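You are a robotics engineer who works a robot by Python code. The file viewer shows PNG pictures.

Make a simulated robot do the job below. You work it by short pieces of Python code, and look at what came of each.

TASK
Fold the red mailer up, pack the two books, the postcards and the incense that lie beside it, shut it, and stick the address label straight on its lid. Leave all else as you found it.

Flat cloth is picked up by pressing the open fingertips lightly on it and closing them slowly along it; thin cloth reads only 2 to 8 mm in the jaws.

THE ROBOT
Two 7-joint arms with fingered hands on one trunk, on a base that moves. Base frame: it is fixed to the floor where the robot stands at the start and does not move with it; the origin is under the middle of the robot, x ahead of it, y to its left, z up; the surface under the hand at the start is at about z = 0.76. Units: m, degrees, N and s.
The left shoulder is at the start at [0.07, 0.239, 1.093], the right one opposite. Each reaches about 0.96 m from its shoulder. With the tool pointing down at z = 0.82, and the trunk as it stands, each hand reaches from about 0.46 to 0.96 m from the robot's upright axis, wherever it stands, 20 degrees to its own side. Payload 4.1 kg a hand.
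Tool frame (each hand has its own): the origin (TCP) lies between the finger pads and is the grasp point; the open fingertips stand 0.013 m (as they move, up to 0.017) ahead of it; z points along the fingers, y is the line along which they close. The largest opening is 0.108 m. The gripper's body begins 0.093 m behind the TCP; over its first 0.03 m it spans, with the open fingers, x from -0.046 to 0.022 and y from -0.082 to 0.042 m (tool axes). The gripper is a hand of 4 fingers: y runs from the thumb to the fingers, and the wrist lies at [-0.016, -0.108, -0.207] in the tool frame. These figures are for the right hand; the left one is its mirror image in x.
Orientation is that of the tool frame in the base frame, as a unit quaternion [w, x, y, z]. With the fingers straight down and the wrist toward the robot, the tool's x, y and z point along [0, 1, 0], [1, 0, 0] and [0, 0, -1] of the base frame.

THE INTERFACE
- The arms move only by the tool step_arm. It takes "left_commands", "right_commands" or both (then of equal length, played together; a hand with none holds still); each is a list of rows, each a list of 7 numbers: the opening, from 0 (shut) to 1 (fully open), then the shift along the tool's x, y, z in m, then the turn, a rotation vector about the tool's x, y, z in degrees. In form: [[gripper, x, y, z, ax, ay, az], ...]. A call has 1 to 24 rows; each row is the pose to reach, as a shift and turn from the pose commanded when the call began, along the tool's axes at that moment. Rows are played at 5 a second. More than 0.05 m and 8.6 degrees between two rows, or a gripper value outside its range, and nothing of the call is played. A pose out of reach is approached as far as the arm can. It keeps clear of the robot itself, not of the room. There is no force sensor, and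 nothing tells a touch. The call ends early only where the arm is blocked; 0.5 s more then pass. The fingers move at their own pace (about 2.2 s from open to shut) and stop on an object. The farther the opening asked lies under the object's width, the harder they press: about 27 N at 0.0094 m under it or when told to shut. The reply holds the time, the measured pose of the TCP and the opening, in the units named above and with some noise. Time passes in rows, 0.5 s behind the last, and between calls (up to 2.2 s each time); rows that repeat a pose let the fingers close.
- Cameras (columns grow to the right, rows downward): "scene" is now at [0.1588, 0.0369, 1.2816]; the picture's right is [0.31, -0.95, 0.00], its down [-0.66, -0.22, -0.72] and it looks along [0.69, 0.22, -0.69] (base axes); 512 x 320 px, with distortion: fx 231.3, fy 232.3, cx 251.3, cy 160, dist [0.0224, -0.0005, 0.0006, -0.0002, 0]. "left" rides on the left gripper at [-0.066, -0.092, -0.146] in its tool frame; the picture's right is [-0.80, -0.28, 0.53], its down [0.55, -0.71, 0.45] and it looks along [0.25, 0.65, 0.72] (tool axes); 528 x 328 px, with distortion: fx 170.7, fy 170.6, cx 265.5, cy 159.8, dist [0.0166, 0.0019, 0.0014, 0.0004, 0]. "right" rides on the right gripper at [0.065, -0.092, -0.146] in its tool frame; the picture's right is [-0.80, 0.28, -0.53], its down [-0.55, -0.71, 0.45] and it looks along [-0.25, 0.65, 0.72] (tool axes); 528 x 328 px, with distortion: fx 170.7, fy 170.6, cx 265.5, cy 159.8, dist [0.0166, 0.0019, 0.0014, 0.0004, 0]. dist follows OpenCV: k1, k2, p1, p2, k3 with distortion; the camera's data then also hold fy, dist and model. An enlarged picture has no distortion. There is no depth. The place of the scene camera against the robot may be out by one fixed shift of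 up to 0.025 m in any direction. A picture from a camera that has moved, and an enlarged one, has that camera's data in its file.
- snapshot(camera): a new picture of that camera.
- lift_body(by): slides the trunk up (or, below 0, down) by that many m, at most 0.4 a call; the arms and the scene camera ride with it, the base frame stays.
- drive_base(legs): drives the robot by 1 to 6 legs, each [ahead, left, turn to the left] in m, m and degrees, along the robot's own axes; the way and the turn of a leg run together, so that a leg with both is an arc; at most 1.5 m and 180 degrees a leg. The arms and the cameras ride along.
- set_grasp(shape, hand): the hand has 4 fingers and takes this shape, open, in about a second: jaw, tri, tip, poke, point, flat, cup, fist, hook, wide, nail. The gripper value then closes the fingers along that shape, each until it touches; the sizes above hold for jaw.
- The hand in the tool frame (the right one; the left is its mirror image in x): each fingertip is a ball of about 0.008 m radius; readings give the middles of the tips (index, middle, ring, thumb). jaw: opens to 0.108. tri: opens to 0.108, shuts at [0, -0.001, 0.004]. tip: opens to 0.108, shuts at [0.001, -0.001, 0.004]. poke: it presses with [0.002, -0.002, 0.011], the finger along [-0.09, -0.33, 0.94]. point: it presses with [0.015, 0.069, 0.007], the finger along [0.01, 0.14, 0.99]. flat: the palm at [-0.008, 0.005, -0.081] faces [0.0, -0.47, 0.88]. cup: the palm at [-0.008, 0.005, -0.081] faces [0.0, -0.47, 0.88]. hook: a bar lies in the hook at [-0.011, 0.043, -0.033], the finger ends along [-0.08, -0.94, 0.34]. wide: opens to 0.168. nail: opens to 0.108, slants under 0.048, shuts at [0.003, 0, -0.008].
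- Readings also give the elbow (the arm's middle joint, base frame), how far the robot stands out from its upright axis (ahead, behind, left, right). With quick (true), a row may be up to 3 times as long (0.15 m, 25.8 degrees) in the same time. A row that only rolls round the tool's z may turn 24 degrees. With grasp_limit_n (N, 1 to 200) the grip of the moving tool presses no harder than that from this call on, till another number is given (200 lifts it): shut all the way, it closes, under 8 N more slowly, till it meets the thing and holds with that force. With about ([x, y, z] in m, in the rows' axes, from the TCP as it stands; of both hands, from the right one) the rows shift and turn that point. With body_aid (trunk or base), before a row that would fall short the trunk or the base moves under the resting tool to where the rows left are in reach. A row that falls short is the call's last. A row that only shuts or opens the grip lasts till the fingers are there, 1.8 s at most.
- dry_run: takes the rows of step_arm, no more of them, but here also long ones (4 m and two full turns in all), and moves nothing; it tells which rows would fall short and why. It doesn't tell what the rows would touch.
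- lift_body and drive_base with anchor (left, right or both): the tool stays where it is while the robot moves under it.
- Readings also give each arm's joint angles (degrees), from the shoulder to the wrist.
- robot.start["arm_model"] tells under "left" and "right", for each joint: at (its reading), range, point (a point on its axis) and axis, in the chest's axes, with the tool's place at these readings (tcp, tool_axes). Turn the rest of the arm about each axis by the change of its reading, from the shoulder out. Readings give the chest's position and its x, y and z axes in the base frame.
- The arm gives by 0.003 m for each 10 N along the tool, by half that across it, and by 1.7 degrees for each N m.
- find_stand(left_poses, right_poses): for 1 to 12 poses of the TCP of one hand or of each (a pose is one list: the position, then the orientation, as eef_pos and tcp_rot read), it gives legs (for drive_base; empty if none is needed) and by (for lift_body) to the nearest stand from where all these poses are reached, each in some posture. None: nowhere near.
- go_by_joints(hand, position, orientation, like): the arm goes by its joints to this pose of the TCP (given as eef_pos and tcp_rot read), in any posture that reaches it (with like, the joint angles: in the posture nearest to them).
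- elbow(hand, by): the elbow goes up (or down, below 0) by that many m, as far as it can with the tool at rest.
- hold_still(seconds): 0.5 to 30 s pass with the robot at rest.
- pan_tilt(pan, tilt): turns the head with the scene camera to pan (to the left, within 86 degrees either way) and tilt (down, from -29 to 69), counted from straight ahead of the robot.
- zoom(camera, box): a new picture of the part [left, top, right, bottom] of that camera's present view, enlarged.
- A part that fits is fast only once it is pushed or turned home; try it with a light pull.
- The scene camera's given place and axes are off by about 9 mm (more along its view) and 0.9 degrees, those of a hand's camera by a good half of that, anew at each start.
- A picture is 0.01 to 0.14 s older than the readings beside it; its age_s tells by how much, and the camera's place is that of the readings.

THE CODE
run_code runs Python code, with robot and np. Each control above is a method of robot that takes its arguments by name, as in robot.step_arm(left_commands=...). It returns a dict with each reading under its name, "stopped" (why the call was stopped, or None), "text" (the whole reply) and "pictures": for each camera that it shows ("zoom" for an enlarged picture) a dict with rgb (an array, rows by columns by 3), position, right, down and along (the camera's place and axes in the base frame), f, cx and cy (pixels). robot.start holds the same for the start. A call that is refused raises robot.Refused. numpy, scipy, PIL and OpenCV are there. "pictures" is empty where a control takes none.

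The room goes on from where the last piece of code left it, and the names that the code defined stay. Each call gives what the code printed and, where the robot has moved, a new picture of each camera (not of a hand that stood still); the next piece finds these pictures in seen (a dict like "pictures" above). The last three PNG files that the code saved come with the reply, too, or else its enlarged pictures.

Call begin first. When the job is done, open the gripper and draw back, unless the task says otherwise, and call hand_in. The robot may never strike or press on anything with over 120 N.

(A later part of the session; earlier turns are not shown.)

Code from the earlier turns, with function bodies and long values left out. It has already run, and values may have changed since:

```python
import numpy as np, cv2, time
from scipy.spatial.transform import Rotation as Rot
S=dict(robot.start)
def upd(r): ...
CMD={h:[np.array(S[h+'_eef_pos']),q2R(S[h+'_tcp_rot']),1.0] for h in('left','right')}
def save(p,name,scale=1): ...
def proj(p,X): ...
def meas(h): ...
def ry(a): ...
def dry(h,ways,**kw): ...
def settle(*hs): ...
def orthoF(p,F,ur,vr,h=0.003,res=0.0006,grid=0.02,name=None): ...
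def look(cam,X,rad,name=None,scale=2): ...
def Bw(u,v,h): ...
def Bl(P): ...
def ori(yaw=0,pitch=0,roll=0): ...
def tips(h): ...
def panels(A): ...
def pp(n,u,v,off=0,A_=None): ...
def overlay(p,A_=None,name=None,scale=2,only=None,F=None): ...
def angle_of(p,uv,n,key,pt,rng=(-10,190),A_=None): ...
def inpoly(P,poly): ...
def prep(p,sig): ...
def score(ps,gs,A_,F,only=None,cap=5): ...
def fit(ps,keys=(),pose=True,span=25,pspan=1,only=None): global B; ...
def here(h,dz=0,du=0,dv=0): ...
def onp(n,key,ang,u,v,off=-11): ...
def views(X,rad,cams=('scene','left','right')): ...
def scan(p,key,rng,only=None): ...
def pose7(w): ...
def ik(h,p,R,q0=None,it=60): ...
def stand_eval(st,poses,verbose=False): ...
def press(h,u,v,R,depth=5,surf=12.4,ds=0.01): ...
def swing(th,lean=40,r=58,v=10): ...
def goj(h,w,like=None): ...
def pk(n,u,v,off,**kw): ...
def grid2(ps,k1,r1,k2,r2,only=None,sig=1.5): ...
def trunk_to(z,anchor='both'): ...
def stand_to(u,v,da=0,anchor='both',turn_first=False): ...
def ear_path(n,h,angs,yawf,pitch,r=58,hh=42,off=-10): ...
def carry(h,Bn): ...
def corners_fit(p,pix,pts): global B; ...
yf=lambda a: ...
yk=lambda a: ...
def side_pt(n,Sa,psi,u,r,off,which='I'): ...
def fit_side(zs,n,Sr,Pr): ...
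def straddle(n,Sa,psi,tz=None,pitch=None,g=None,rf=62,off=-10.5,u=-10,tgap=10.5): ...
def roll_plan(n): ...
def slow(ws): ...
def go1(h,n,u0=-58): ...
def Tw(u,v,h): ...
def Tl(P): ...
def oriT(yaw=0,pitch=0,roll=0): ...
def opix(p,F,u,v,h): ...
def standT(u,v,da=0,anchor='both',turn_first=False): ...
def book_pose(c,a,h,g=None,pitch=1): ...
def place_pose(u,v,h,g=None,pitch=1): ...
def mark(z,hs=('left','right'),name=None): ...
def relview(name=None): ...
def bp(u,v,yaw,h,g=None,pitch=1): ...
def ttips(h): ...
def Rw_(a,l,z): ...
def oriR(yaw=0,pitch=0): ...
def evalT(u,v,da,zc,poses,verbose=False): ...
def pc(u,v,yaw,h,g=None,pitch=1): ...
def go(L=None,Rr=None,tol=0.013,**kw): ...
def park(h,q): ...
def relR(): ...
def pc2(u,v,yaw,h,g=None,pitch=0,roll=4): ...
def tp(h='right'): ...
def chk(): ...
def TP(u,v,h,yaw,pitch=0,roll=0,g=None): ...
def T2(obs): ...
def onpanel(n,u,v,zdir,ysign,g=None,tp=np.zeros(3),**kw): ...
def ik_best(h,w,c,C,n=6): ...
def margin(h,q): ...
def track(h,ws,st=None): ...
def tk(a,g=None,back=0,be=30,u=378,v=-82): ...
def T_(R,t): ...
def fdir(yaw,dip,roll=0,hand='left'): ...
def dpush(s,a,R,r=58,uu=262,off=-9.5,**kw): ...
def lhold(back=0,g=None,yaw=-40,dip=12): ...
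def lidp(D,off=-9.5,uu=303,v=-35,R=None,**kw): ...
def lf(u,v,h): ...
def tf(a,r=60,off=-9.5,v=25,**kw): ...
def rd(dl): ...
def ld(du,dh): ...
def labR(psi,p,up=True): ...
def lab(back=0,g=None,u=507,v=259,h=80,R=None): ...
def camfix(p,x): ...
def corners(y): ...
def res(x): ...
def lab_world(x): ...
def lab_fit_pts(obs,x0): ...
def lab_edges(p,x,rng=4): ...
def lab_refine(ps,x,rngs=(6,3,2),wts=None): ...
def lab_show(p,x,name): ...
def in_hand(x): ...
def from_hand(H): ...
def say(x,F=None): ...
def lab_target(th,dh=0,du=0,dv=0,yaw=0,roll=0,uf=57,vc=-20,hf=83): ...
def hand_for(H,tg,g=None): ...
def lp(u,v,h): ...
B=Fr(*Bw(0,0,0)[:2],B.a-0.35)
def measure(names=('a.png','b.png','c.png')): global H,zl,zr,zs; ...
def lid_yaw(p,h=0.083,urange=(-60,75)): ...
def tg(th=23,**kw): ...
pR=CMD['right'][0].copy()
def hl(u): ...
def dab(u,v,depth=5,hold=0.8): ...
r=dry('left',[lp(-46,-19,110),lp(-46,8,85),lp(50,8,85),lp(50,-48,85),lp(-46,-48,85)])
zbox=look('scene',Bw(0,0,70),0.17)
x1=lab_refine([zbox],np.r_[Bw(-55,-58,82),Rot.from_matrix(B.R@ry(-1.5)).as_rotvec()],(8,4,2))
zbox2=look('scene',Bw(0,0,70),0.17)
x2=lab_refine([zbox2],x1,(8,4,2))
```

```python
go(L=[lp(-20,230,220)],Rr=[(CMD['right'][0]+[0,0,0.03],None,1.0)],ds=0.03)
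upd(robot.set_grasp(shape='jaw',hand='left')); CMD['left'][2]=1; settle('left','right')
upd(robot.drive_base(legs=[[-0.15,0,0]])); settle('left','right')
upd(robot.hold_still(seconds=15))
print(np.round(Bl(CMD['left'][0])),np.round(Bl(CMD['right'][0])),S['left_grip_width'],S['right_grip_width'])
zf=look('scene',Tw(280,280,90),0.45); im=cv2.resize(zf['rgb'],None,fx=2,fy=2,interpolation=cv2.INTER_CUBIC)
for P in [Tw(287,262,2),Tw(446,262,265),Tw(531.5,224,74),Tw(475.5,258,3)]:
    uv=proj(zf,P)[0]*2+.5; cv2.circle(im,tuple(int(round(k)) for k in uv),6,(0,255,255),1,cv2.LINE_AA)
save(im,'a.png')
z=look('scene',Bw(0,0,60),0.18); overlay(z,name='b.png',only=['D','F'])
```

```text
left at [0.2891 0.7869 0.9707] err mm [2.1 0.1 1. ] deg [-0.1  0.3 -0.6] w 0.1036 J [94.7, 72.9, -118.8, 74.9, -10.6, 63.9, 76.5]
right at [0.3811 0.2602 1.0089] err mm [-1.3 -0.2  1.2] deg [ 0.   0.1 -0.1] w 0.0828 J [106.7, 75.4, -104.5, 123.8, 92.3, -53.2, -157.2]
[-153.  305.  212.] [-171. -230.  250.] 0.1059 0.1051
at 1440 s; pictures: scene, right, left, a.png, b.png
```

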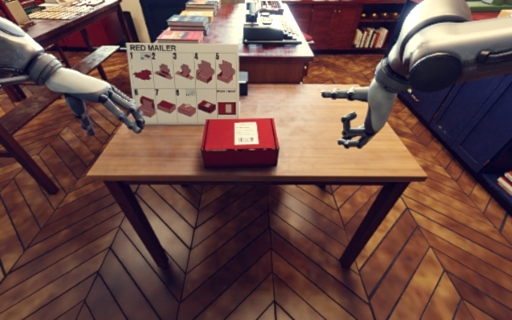

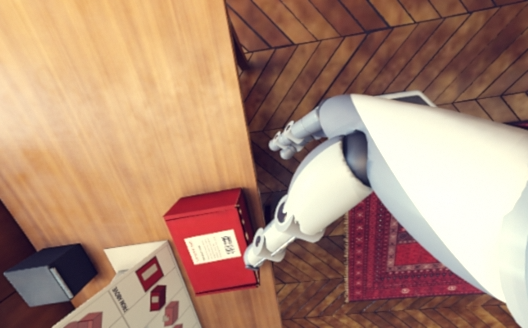

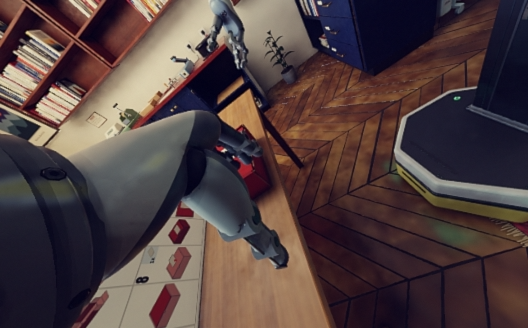

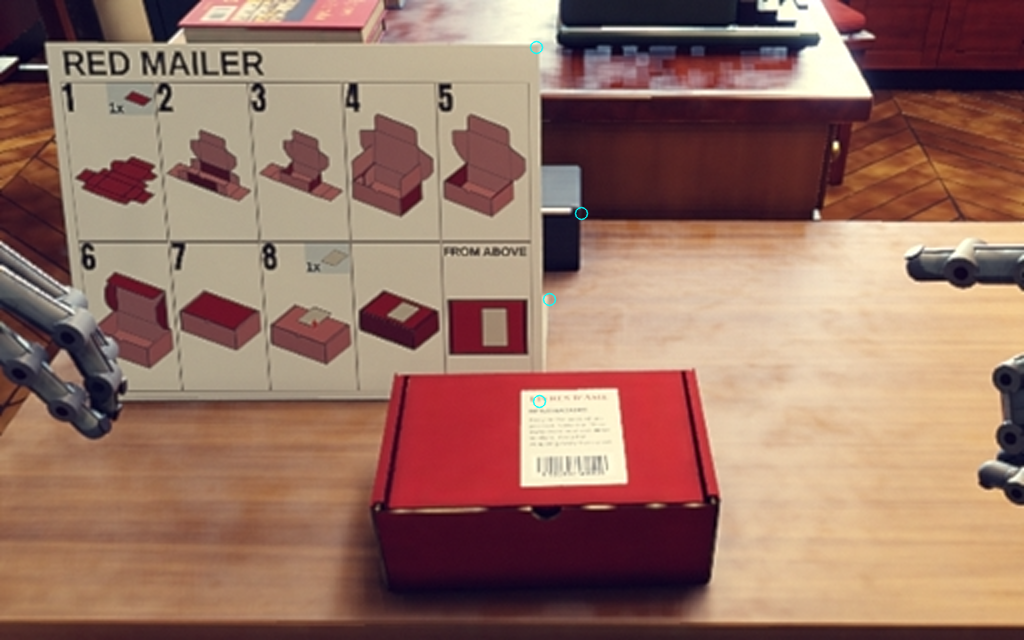

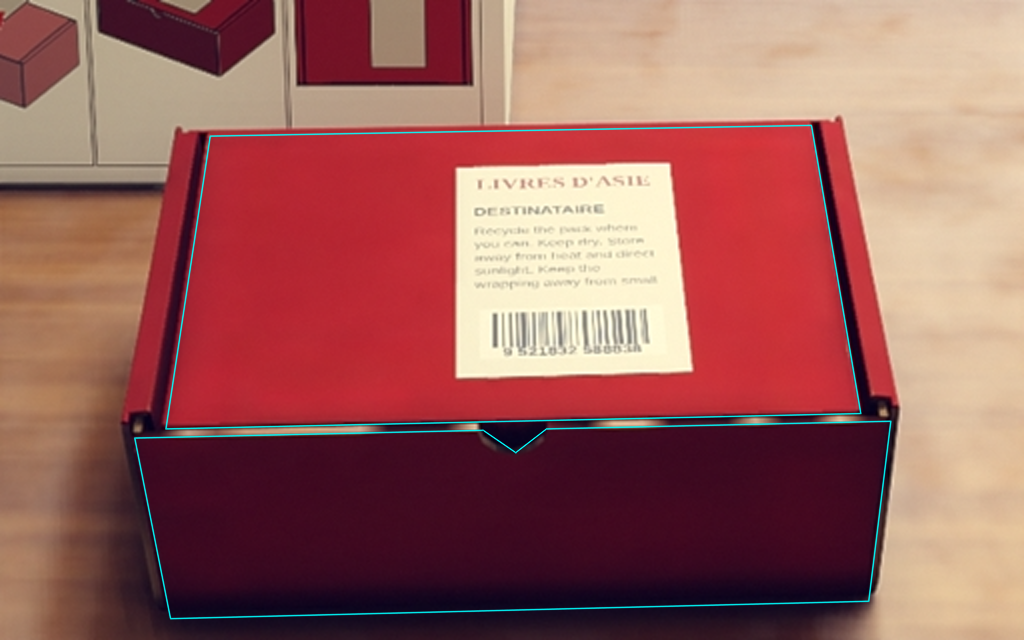

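Request:
hand_in()

```text
Handed in.
```

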